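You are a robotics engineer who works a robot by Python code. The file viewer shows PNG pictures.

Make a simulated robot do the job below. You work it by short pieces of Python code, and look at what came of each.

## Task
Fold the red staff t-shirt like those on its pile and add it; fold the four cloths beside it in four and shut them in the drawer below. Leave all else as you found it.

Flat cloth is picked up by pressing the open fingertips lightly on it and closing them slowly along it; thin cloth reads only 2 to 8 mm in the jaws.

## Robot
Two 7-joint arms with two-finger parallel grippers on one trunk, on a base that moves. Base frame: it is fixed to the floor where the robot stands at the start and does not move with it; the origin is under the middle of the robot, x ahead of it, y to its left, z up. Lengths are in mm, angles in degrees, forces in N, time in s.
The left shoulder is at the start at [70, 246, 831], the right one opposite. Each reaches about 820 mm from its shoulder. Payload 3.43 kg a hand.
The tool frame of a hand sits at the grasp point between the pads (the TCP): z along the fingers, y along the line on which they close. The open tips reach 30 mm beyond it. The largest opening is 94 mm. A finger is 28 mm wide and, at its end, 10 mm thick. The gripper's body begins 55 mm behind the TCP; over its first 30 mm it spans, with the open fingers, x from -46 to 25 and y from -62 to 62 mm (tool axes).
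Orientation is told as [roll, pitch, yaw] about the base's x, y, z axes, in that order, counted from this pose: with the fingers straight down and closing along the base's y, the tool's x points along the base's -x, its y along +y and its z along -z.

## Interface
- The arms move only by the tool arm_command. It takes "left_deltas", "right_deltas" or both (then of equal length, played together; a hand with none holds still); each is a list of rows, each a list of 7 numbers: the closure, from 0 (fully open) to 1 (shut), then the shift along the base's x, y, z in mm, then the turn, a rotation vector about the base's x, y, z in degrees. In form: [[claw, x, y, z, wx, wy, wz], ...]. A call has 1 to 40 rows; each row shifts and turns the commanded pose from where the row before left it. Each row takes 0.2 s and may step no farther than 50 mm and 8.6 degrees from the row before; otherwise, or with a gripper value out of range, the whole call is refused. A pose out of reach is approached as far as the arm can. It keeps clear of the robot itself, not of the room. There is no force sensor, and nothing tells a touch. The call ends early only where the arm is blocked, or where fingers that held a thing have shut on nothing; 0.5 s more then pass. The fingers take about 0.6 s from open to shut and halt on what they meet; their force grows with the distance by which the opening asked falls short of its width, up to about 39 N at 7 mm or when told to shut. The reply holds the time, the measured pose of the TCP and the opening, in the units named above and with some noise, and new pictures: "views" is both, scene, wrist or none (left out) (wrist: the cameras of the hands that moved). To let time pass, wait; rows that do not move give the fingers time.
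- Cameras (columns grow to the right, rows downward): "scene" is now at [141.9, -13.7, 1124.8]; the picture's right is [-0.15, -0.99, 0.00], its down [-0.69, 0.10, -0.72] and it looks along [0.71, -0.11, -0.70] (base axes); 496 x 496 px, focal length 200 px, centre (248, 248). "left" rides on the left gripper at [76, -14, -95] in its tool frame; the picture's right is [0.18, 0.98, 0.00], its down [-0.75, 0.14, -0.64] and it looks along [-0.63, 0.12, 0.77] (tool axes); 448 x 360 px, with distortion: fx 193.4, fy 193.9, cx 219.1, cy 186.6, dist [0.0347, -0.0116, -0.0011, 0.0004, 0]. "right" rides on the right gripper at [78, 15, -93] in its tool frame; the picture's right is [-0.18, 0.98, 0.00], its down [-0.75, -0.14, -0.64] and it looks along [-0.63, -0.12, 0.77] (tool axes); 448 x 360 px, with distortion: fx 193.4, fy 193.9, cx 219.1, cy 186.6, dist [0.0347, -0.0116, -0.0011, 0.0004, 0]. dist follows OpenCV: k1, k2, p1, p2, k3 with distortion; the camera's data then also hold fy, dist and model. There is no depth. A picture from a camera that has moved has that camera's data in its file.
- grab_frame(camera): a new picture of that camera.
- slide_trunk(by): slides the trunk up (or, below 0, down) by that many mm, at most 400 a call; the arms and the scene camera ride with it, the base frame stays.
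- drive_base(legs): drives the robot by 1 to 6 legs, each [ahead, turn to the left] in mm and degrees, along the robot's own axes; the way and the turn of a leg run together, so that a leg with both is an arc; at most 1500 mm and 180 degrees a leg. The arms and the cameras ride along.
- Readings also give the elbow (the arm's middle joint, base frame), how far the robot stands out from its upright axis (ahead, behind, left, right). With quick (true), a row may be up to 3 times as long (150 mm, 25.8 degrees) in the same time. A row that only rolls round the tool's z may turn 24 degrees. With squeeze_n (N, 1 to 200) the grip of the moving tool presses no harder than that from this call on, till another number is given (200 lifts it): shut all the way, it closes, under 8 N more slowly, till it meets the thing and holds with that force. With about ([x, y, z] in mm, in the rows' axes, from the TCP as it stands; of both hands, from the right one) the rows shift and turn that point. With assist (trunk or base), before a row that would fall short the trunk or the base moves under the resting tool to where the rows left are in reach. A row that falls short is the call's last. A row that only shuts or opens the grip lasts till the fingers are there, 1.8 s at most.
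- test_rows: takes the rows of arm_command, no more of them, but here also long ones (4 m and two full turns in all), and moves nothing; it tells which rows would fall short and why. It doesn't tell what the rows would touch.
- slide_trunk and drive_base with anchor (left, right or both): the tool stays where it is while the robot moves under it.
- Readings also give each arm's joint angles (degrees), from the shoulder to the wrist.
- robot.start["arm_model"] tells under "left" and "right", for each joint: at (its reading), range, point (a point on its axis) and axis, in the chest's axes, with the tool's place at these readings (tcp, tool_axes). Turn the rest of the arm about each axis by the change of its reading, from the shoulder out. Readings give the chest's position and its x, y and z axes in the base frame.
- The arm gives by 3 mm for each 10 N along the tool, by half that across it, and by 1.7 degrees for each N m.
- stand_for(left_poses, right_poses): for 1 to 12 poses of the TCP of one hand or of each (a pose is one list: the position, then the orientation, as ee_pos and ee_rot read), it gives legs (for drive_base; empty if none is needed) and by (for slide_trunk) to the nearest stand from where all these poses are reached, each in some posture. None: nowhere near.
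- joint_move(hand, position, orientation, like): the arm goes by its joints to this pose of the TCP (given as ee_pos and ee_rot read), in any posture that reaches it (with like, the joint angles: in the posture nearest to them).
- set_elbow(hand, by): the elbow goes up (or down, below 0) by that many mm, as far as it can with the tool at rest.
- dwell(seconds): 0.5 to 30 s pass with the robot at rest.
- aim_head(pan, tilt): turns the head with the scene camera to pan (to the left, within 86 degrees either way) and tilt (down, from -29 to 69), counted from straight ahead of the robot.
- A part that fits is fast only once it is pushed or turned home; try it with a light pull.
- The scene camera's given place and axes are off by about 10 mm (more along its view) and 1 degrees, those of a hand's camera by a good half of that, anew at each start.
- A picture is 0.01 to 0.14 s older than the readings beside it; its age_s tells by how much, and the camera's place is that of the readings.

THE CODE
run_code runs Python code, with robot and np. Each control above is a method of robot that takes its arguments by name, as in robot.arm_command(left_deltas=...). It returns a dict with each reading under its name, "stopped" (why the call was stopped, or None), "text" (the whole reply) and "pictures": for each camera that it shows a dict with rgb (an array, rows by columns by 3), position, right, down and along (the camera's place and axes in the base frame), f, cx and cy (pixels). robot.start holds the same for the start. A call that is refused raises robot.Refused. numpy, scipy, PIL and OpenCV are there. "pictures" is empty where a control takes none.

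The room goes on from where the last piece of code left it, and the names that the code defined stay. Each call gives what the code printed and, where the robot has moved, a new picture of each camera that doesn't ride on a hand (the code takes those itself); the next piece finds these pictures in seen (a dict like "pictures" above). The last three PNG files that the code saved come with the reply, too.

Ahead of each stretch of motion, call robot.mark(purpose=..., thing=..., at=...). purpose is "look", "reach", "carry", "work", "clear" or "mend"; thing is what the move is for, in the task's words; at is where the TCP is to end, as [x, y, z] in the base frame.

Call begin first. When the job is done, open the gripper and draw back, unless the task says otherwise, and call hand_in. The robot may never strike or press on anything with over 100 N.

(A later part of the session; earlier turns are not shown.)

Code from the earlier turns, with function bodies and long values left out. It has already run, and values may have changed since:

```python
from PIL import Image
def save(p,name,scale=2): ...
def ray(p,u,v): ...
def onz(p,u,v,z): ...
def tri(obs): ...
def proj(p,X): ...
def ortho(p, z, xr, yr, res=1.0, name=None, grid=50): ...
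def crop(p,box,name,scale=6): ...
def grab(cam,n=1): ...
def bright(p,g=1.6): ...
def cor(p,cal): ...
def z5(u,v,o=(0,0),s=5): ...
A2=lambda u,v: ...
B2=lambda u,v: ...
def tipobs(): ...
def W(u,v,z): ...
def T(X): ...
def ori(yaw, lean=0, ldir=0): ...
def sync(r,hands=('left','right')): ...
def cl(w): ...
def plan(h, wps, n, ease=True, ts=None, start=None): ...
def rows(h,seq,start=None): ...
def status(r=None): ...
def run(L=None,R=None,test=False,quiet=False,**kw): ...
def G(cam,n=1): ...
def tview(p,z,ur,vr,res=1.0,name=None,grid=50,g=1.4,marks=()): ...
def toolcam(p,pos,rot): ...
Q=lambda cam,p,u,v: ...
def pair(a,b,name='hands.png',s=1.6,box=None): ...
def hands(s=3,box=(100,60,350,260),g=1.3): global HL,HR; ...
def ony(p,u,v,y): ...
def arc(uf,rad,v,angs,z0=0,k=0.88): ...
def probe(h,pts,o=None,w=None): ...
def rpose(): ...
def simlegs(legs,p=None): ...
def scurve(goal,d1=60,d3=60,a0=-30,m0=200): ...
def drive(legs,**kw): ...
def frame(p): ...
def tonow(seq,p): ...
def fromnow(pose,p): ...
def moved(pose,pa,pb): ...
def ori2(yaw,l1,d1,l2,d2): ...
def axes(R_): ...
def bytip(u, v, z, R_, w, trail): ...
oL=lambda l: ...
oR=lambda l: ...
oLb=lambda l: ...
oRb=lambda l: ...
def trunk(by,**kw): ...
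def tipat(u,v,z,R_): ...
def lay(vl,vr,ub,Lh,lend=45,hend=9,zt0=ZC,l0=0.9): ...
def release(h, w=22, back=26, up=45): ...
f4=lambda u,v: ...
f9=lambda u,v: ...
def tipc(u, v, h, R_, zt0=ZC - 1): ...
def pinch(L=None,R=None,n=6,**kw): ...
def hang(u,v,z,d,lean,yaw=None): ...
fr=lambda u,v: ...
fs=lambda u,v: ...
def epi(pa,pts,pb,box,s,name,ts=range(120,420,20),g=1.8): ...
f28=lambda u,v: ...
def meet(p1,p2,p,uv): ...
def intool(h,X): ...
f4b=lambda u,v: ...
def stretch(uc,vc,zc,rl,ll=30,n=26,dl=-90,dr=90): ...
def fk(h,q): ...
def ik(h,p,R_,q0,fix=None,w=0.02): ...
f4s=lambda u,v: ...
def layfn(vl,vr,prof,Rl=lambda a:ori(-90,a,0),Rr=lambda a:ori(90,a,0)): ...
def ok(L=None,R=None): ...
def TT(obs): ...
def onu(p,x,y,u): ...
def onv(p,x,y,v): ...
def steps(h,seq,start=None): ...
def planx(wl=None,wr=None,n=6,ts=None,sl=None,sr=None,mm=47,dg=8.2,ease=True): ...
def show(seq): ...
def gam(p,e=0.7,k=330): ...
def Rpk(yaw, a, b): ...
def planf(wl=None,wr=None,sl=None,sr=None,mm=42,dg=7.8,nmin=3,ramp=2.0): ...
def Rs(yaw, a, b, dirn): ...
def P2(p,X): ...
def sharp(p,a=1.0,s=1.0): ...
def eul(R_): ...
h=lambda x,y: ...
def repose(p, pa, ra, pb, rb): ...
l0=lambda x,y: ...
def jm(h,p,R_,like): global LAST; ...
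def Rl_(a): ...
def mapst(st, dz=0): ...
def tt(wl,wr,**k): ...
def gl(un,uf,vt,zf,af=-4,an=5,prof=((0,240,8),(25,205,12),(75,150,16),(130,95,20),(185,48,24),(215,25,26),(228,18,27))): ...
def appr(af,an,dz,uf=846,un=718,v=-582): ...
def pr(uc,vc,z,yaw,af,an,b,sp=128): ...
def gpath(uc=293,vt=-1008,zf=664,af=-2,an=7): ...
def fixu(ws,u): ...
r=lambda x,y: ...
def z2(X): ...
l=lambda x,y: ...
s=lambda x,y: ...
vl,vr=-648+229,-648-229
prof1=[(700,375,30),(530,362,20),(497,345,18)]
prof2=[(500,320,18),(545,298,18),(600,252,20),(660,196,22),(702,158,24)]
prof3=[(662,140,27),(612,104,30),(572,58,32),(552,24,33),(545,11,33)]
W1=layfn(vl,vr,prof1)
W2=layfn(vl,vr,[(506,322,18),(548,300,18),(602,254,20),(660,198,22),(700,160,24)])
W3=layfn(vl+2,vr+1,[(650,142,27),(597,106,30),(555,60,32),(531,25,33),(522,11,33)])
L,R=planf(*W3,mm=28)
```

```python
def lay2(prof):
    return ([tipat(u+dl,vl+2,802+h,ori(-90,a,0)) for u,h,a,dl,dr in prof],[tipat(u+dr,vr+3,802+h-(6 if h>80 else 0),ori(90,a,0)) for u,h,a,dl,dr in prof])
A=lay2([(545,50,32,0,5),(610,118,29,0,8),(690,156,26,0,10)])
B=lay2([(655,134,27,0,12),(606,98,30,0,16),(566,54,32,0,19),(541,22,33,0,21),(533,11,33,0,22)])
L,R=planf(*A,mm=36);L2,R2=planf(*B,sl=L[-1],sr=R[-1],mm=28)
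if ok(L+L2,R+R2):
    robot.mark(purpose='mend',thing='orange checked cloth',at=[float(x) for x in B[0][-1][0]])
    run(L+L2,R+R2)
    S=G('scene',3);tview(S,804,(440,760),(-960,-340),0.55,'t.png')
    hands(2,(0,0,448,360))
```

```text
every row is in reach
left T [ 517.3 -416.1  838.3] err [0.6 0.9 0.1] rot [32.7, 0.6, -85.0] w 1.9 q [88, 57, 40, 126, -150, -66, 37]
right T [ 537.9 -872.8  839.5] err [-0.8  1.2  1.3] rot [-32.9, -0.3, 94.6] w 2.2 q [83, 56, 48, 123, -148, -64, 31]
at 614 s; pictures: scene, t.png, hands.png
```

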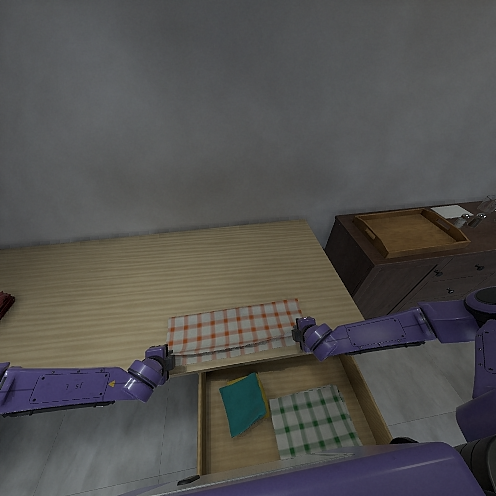

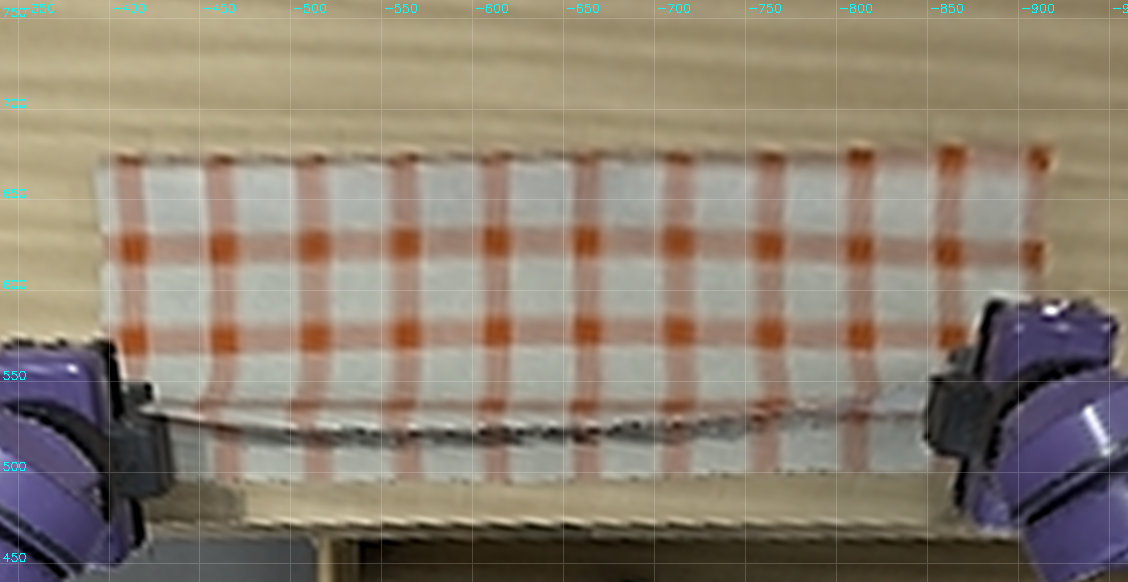

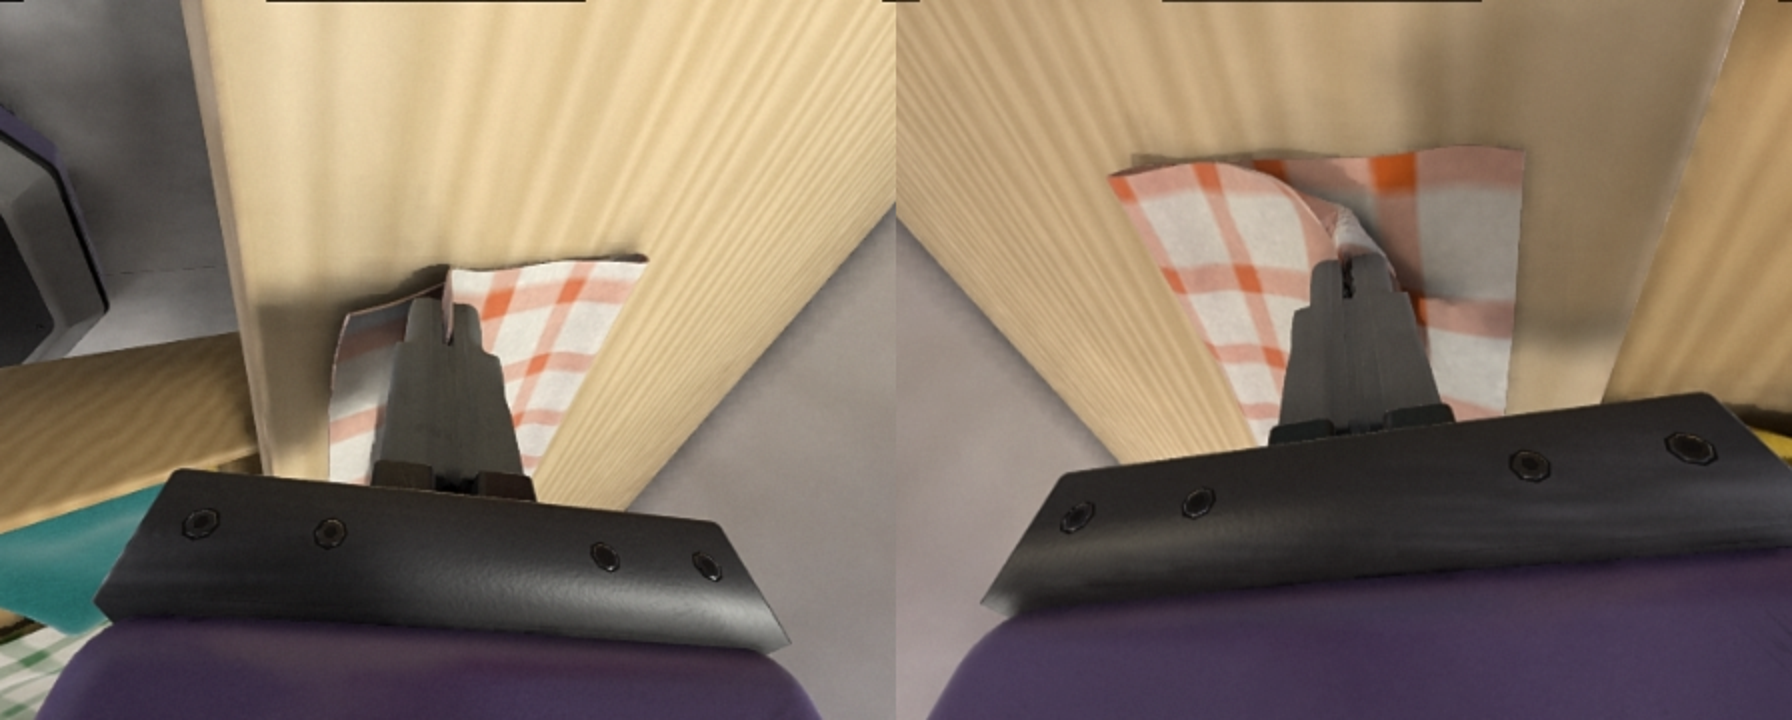

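```python
wl=release('left',22,30,55);wr=release('right',24,42,55)
robot.mark(purpose='clear',thing='orange checked cloth',at=[float(x) for x in wl[-1][0]])
L=plan('left',wl,10,ts=[3,6.5,10]);R=plan('right',wr,10,ts=[3,6.5,10])
if ok(L,R):
    run(L,R)
    S=G('scene',3);tview(S,804,(440,760),(-960,-340),0.55,'t.png')
    hands(2,(0,0,448,360))
```

```text
every row is in reach
left T [ 479.5 -416.5  899.8] err [-0.1  0.5  1.5] rot [33.0, 0.1, -85.5] w 22.1 q [96, 68, 37, 141, -146, -73, 32]
right T [ 489.7 -873.5  900.7] err [-0.8  0.5  1.8] rot [-33.2, 0.3, 94.7] w 24.0 q [91, 67, 45, 139, -144, -74, 29]
at 617 s; pictures: scene, t.png, hands.png
```

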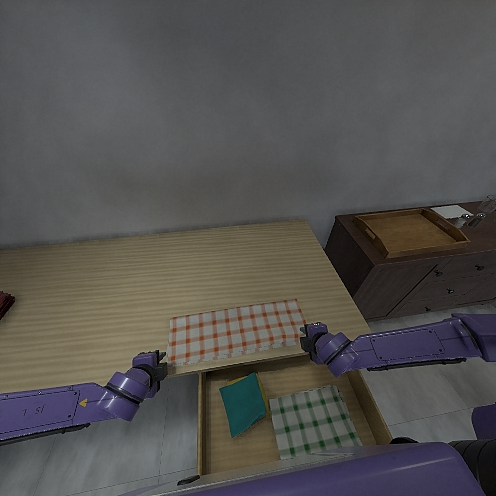

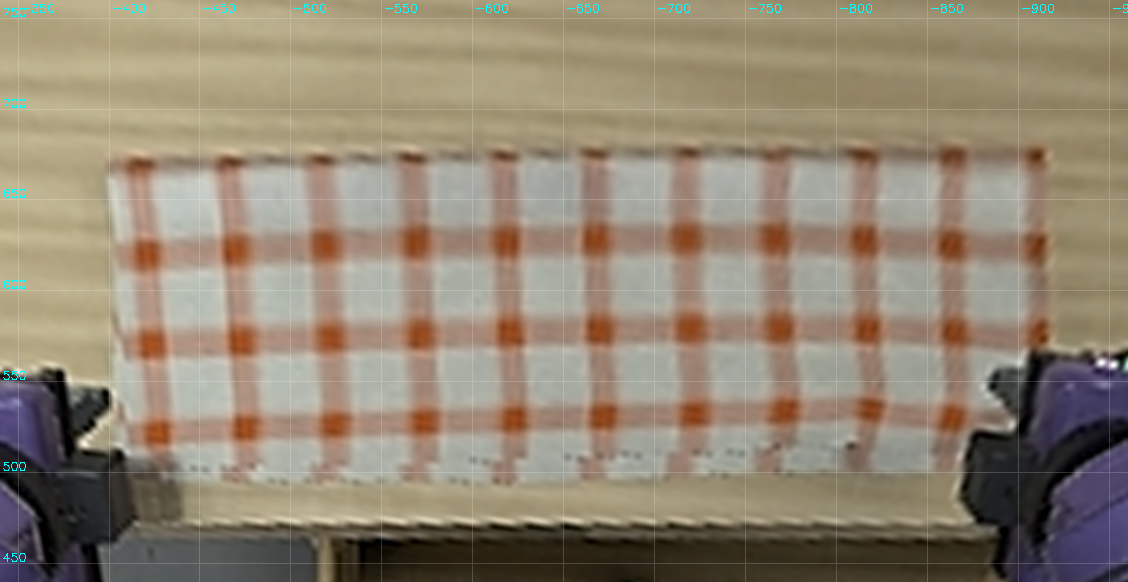

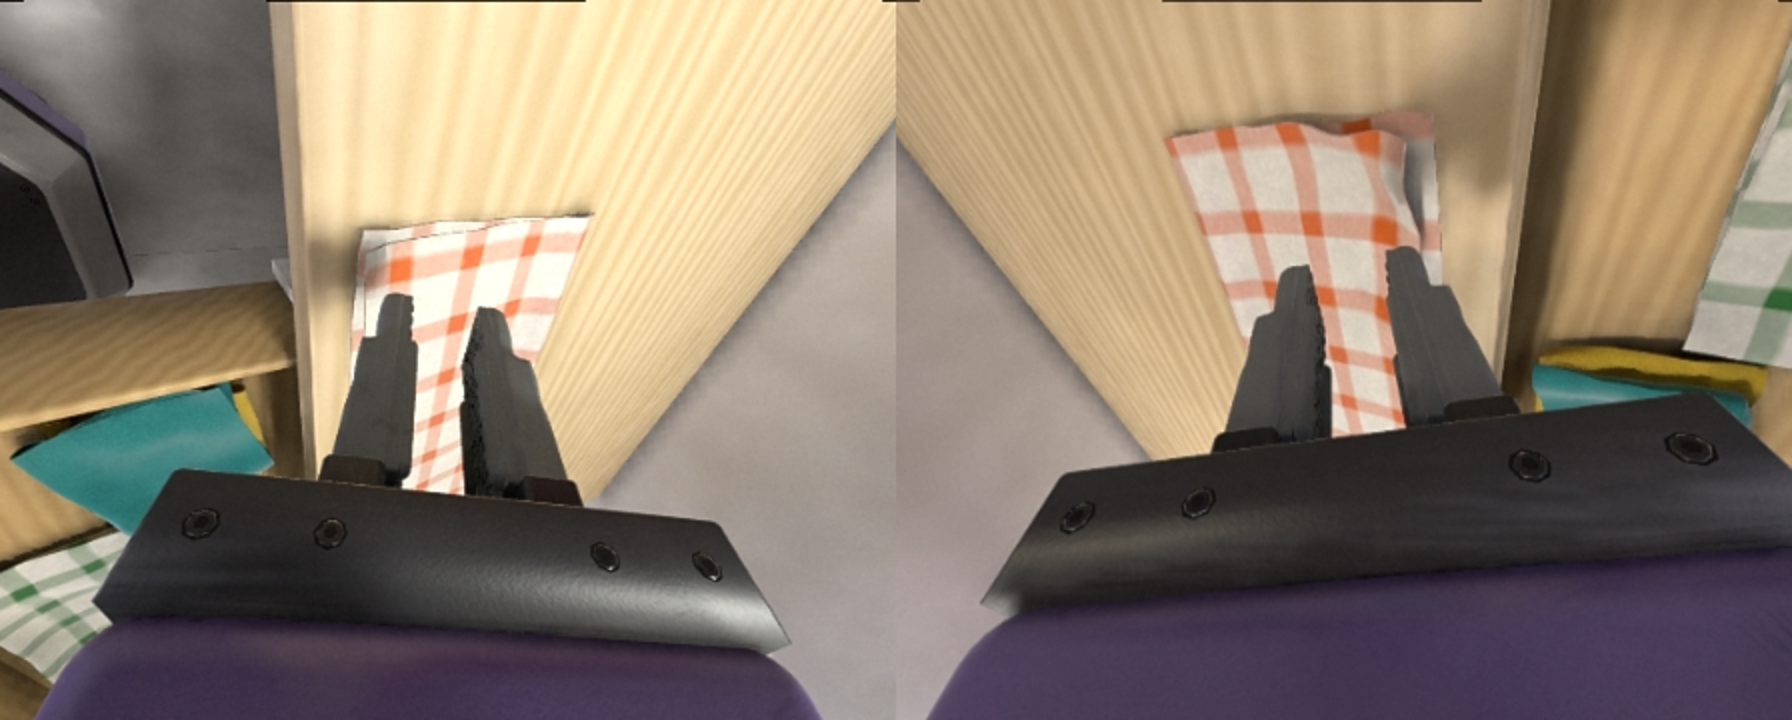

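```python
af,an=1,9;vm=-659
RL=ori(-180,af,0);RR=ori(0,an,0)
wl=[(W(600,-520,950),ori(-135,18,0),cl(55)),(tipc(654,vm+3,50,RL),RL,cl(72)),(tipc(654,vm,38,RL),RL)]
wr=[(W(490,-800,935),ori(50,22,0),cl(55)),(tipc(505,vm-35,60,ori(10,12,0)),ori(10,12,0),cl(72)),(tipc(526,vm,38,RR),RR)]
L,R=planf(wl,wr);print(len(L),ok(L,R))
wl2=[(tipc(654,vm,-5,RL),RL),(tipc(654,vm,120,RL),RL),(tipc(654,vm,250,RL),RL)];wr2=[(tipc(526,vm,-5,RR),RR),(tipc(526,vm,120,RR),RR),(tipc(526,vm,250,RR),RR)]
print(tt(wl+wl2,wr+wr2))
legs=[[-106,-29.4]];st=simlegs(legs);m=mapst(st)
C=[pr(355,-935,1045,-14,af,an,4),pr(300,-1000,985,-2,af,an,8),pr(295,-1016,672+243,0,af,an,8)]
D=[pr(295,-1016+s,672+h,0,af,8,b) for s,h,b in ((6,224,10),(35,208,11),(78,168,13),(128,115,16),(178,66,19),(215,33,23),(232,16,26))]
print(tt(wl+wl2+[m(c[0]) for c in C+D],wr+wr2+[m(c[1]) for c in C+D],mm=48,dg=8.3))
```

```text
every row is in reach
16 True
('every row is in reach', 25, 1)
('every row is in reach', 45, 2)
at 617 s; pictures: scene
```

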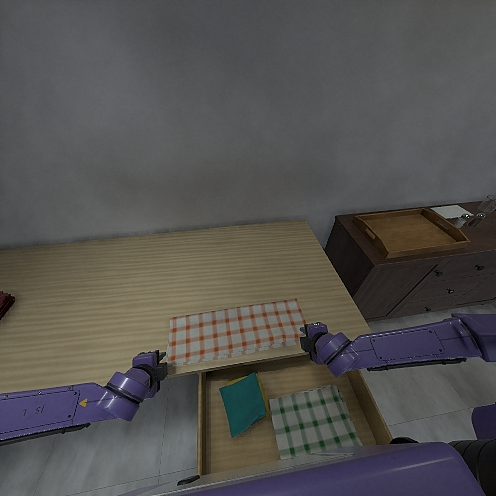

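```python
robot.mark(purpose='reach',thing='orange checked cloth',at=[float(x) for x in tipc(654,vm,-5,RL)])
run(L,R)
HL=G('left',2);HR=G('right',2)
tview(HL,804,(460,740),(-960,-360),0.6,'l.png',g=1.0,marks=[(654,vm),(526,vm)])
tview(HR,804,(460,740),(-960,-360),0.6,'r.png',g=1.0,marks=[(654,vm),(526,vm)])
```

```text
left T [ 653.9 -658.3  870.3] err [0.4 0.7 1.1] rot [0.0, 0.9, -175.3] w 73.0 q [85, 4, 63, 65, -63, -74, -98]
right T [ 520.7 -658.9  872.1] err [-0.6  0.1  1.7] rot [-0.1, -8.9, 4.5] w 73.0 q [77, 20, 71, 105, -94, -85, 117]
at 621 s; pictures: scene, l.png, r.png
```

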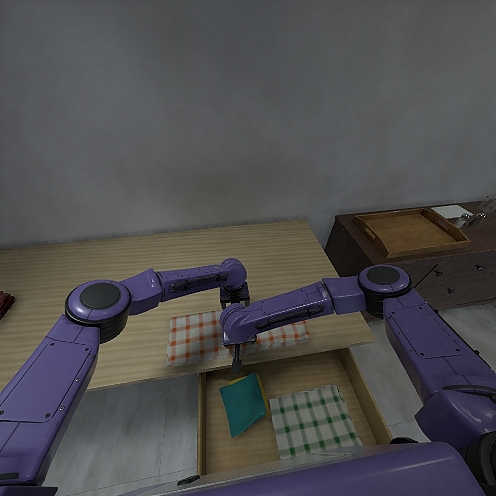

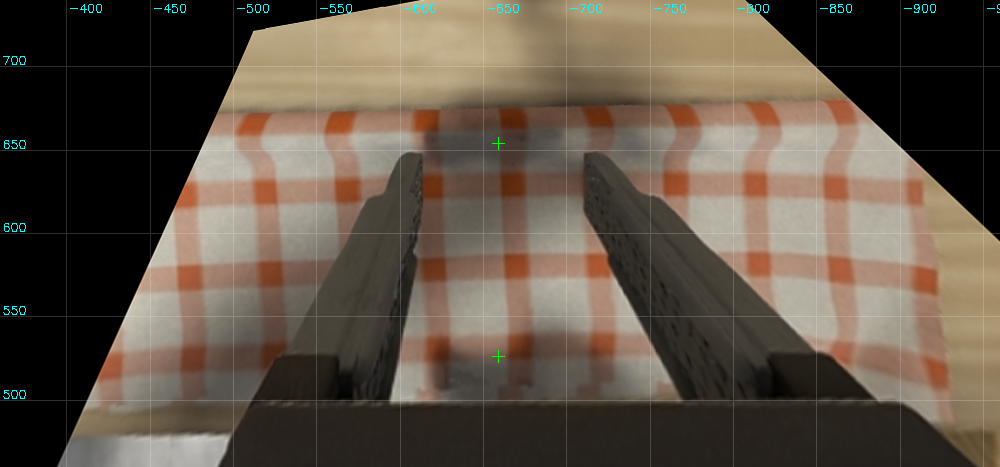

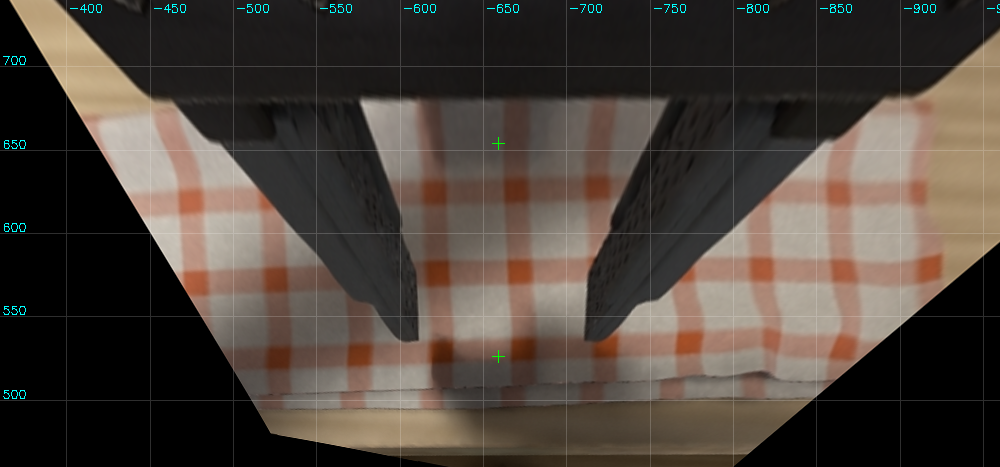

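```python
L=plan('left',[(tipc(655,-661,-5,RL),RL)],4);R=plan('right',[(tipc(527,-662.5,-5,RR),RR)],4)
if ok(L,R):
    run(L,R)
    pinch(L=(0,0),R=(0,0),n=8)
    hands(2,(0,0,448,360))
```

```text
every row is in reach
left T [ 654.5 -660.9  832.2] err [-0.   0.1  6. ] rot [0.1, 1.2, -175.3] w 72.0 q [80, 0, 61, 57, -64, -70, -102]
right T [ 521.2 -661.8  834.1] err [-1.1  0.7  6.7] rot [0.0, -9.2, 4.6] w 70.4 q [73, 20, 69, 100, -99, -80, 114]
left T [ 653.8 -660.8  832.2] err [-0.7  0.2  6. ] rot [0.0, 1.2, -175.0] w 8.3 q [80, 0, 61, 58, -64, -70, -101]
right T [ 521.2 -662.2  834.1] err [-1.1  0.3  6.7] rot [0.0, -9.2, 4.4] w 13.8 q [73, 19, 69, 100, -99, -80, 114]
at 626 s; pictures: scene, hands.png
```

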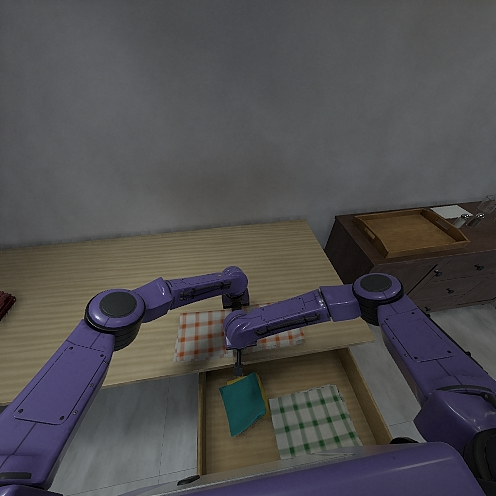

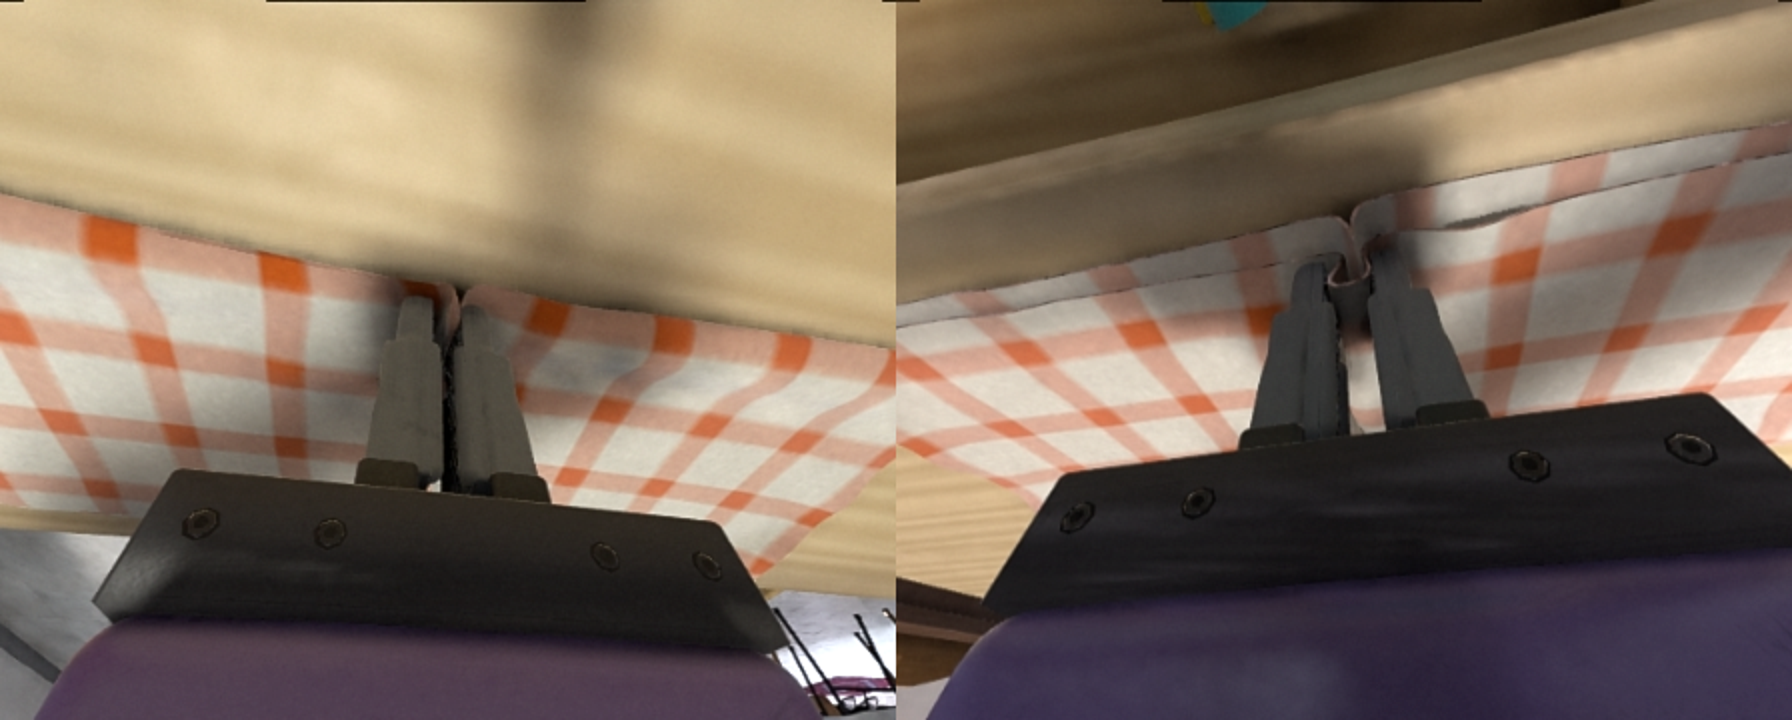

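```python
L=plan('left',[(tipc(655,-661,1.5,RL),RL)],3,ease=False);R=plan('right',[(tipc(527,-662.5,1.5,RR),RR)],3,ease=False)
run(L,R)
hands(2,(0,0,448,360))
```

```text
left T [ 653.9 -660.5  833.2] err [-0.6  0.5  0.5] rot [-0.2, 1.0, -175.1] w 8.0 q [81, 1, 61, 59, -64, -70, -101]
right T [ 522.2 -662.2  835.3] err [-0.2  0.3  1.4] rot [0.1, -9.1, 4.3] w 13.4 q [73, 20, 70, 101, -99, -81, 115]
at 627 s; pictures: scene, hands.png
```

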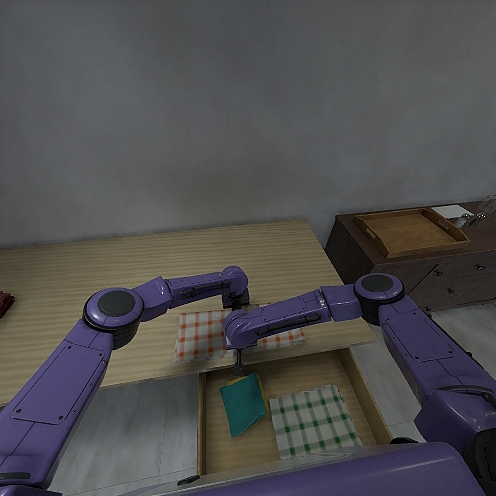

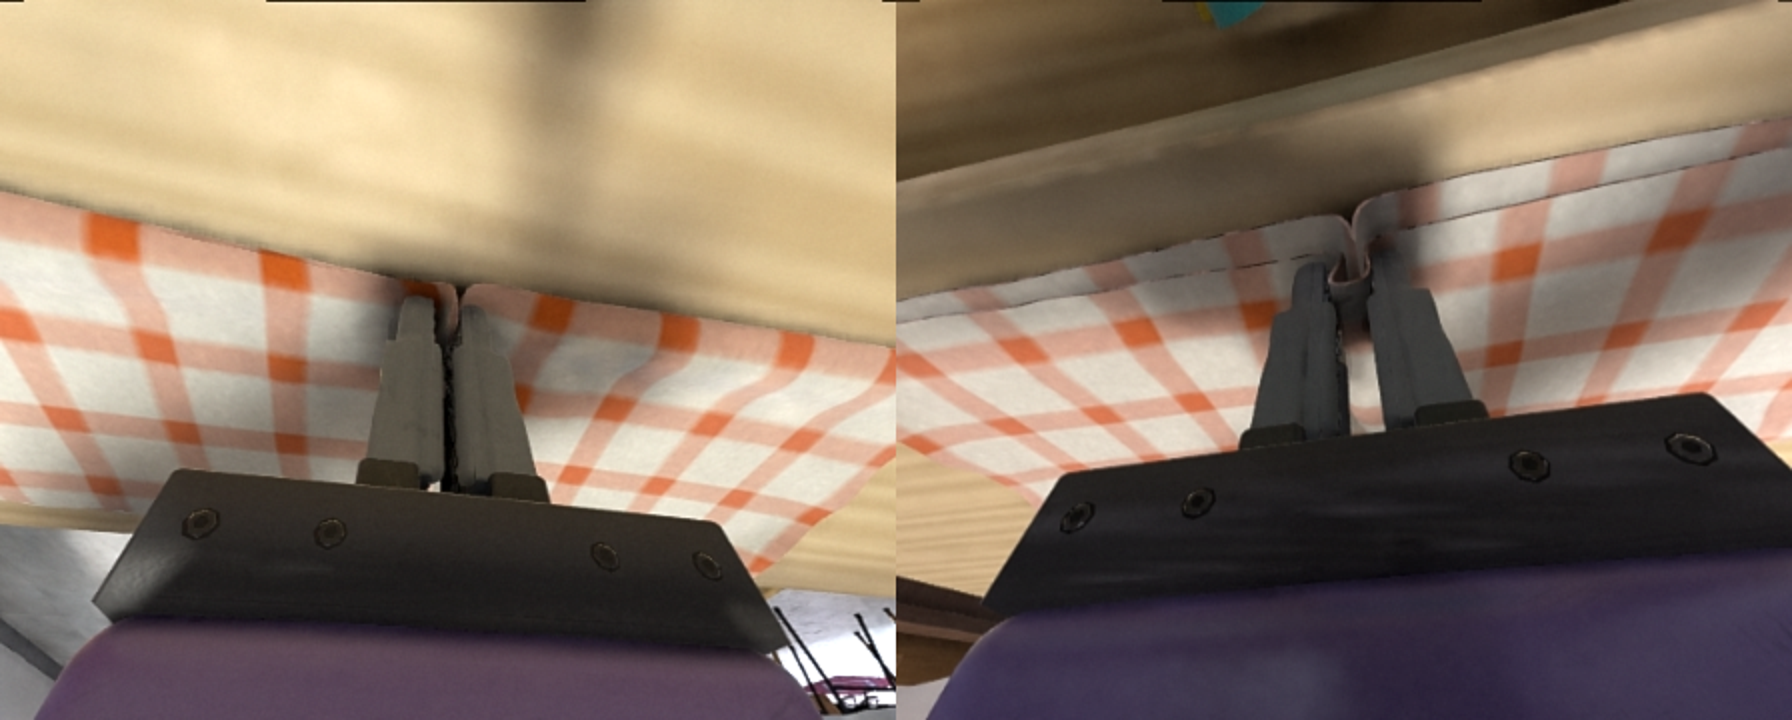

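```python
robot.mark(purpose='work',thing='orange checked cloth',at=[float(x) for x in tipc(655,-661,250,RL)])
L,R=planf([(tipc(655,-661,60,RL),RL)],[(tipc(527,-662.5,60,RR),RR)],mm=22)
run(L,R)
hands(2,(0,0,448,360))
```

```text
left T [ 654.4 -660.3  892.7] err [-0.1  0.7  1.5] rot [-0.1, 1.1, -175.1] w 7.7 q [88, 4, 63, 67, -61, -76, -96]
right T [ 522.3 -662.8  894.1] err [-0.  -0.3  1.7] rot [0.0, -9.1, 4.3] w 13.4 q [79, 22, 72, 108, -91, -87, 117]
at 629 s; pictures: scene, hands.png
```

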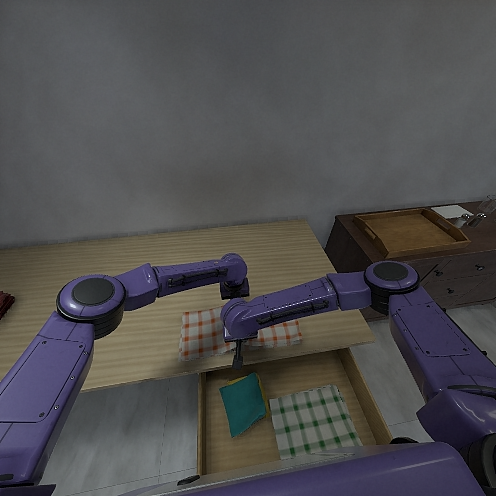

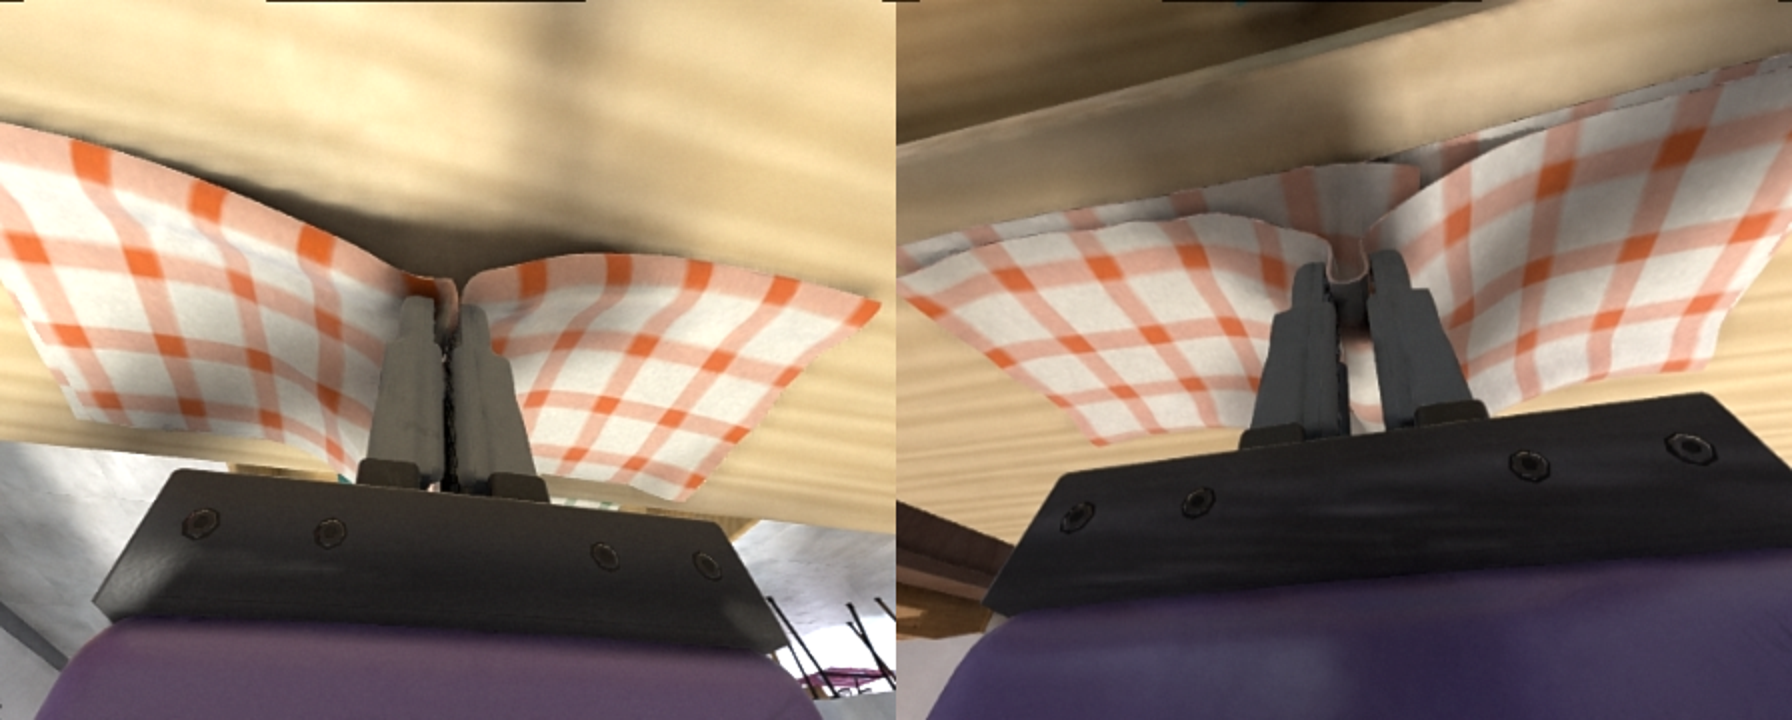

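```python
RLe=ori(-180,0,0);RRe=ori(0,0,0)
wl=[(tipc(655,-661,14,RL),RL),(tipc(655,-661,14,RL),RL,cl(45)),(tipc(652,-655,62,RL),RL,cl(50)),(tipc(610,-545,65,RLe),RLe),(tipc(587,-500,35,RLe),RLe)]
wr=[(tipc(527,-662.5,14,RR),RR),(tipc(527,-662.5,14,RR),RR,cl(45)),(tipc(524,-668,62,RR),RR,cl(50)),(tipc(555,-780,65,RRe),RRe),(tipc(587,-822,35,RRe),RRe)]
ts=[3,5.5,8,12,15]
L=plan('left',wl,15,ts=ts,ease=False);R=plan('right',wr,15,ts=ts,ease=False)
if ok(L,R):
    robot.mark(purpose='mend',thing='orange checked cloth',at=[float(x) for x in wl[-1][0]])
    run(L,R)
    S=G('scene',3);tview(S,804,(440,760),(-960,-340),0.55,'t.png')
    hands(2,(0,0,448,360))
```

```text
every row is in reach
left T [ 587.2 -499.4  866.7] err [0.2 0.6 0.7] rot [-0.2, 0.0, -175.1] w 49.9 q [92, 34, 55, 99, -76, -66, -96]
right T [ 586.9 -822.8  867.3] err [-0.1 -0.8  1.3] rot [0.2, 0.1, 4.8] w 49.6 q [77, 44, 75, 100, -81, -80, 82]
at 633 s; pictures: scene, t.png, hands.png
```

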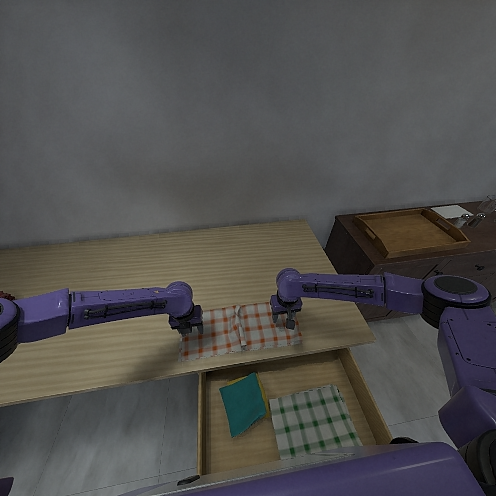

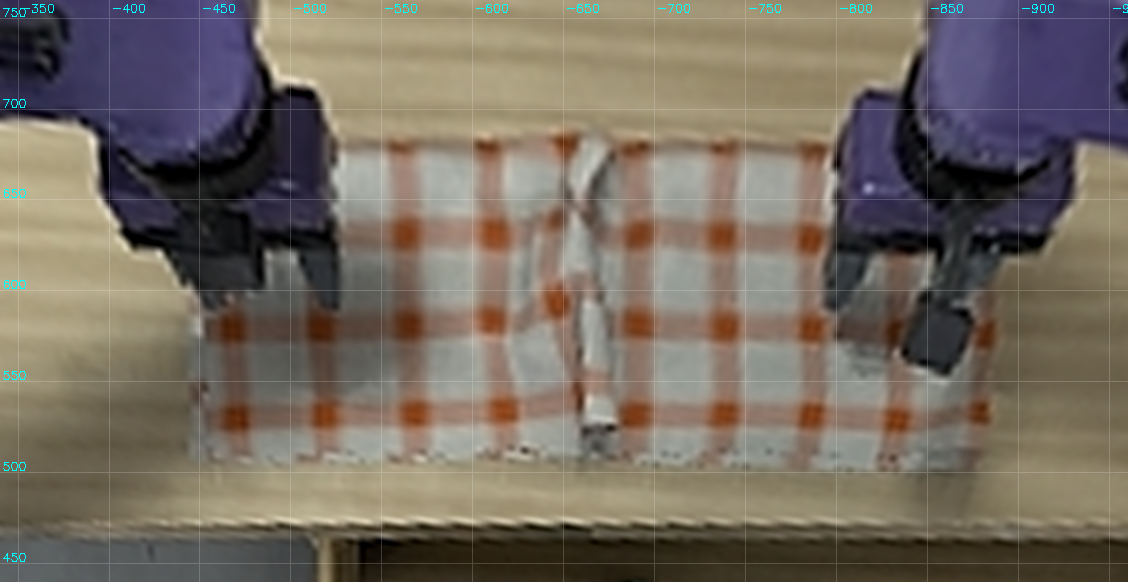

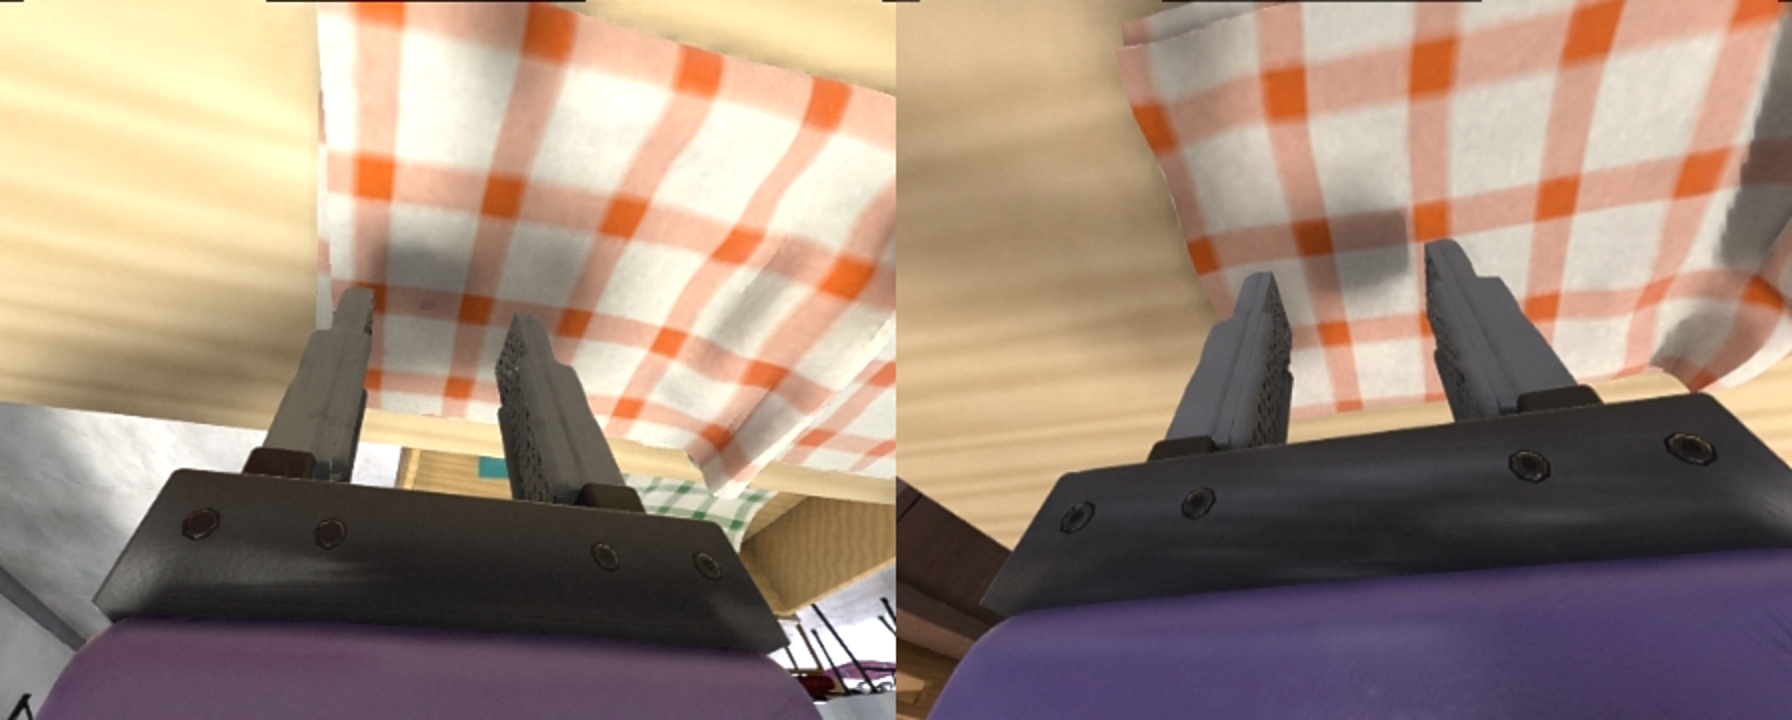

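```python
wl=[(tipc(587,-500,-2,RLe),RLe),(tipc(587,-462,-2,RLe),RLe)];wr=[(tipc(587,-822,-2,RRe),RRe),(tipc(587,-860,-2,RRe),RRe)]
L=plan('left',wl[:1],3);R=plan('right',wr[:1],3)
L+=plan('left',wl[1:],6,start=L[-1]);R+=plan('right',wr[1:],6,start=R[-1])
run(L,R)
S=G('scene',3);tview(S,804,(440,760),(-960,-340),0.55,'t.png')
hands(2,(0,0,448,360))
```

```text
left T [ 587.3 -462.3  832.6] err [ 0.3 -0.3  3.6] rot [-0.2, 0.1, -175.1] w 49.6 q [89, 38, 53, 96, -80, -62, -101]
right T [ 586.2 -859.4  832.3] err [-0.8  0.6  3.3] rot [0.1, -0.1, 4.7] w 49.3 q [73, 46, 74, 96, -85, -75, 76]
at 635 s; pictures: scene, t.png, hands.png
```

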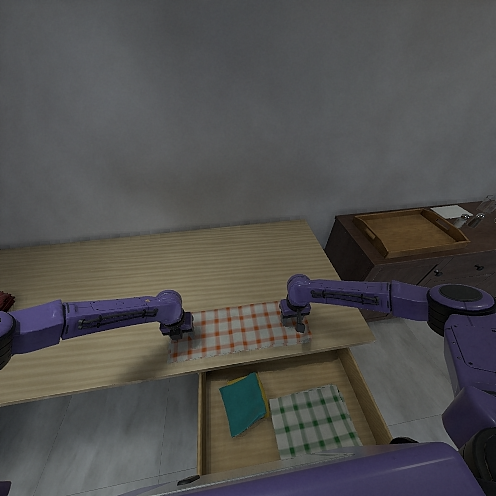

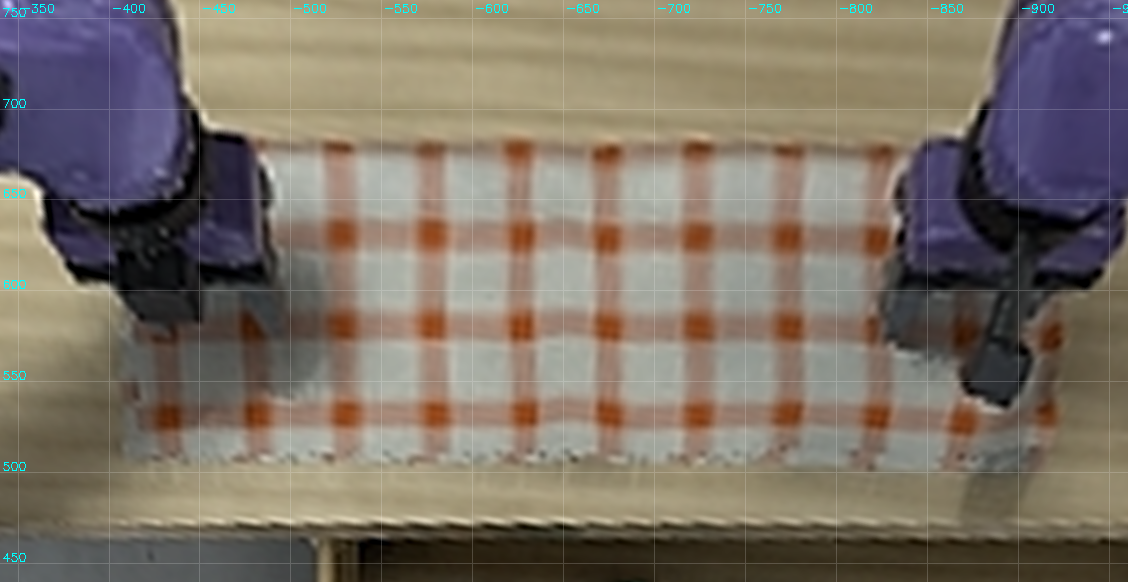

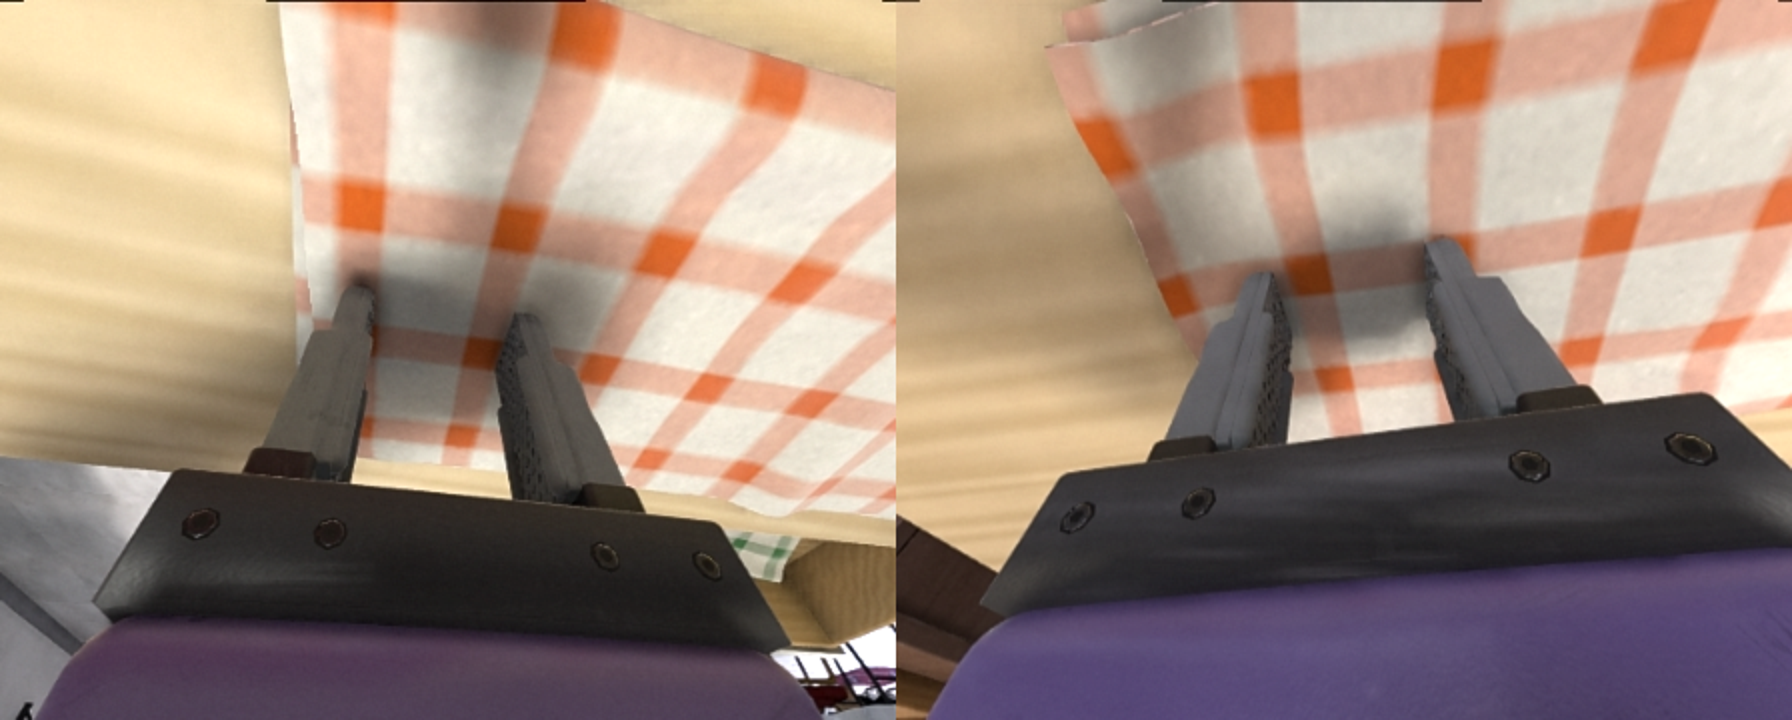

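```python
vm=-671
wl=[(tipc(590,-465,30,RLe),RLe),(tipc(645,-590,52,RL),RL,cl(72)),(tipc(657,vm+2,34,RL),RL),(tipc(657,vm,-5,RL),RL)]
wr=[(tipc(584,-857,30,RRe),RRe),(tipc(525,-750,52,RR),RR,cl(72)),(tipc(529,vm-2,34,RR),RR),(tipc(529,vm,-5,RR),RR)]
L,R=planf(wl,wr,mm=30)
if ok(L,R):
    robot.mark(purpose='reach',thing='orange checked cloth',at=[float(x) for x in wl[-1][0]])
    run(L,R)
    hands(2,(0,0,448,360));Image.open('hands.png').save('h0.png')
    pinch(L=(0,0),R=(0,0),n=8)
    hands(4,(120,80,340,240))
```

```text
every row is in reach
left T [ 656.3 -670.4  832.1] err [-0.1  0.6  5.9] rot [0.0, 1.0, -175.1] w 71.7 q [79, -2, 62, 54, -64, -71, -102]
right T [ 523.8 -670.9  834.1] err [-0.5  0.1  6.7] rot [0.0, -9.2, 4.4] w 71.4 q [70, 22, 72, 101, -100, -82, 113]
left T [ 655.2 -671.6  832.3] err [-1.2 -0.6  6.1] rot [0.3, 1.1, -175.0] w 12.5 q [79, -2, 62, 55, -64, -71, -102]
right T [ 523.5 -669.3  834.1] err [-0.8  1.7  6.7] rot [0.1, -9.2, 4.3] w 7.0 q [71, 22, 72, 101, -100, -82, 113]
at 646 s; pictures: scene, h0.png, hands.png
```

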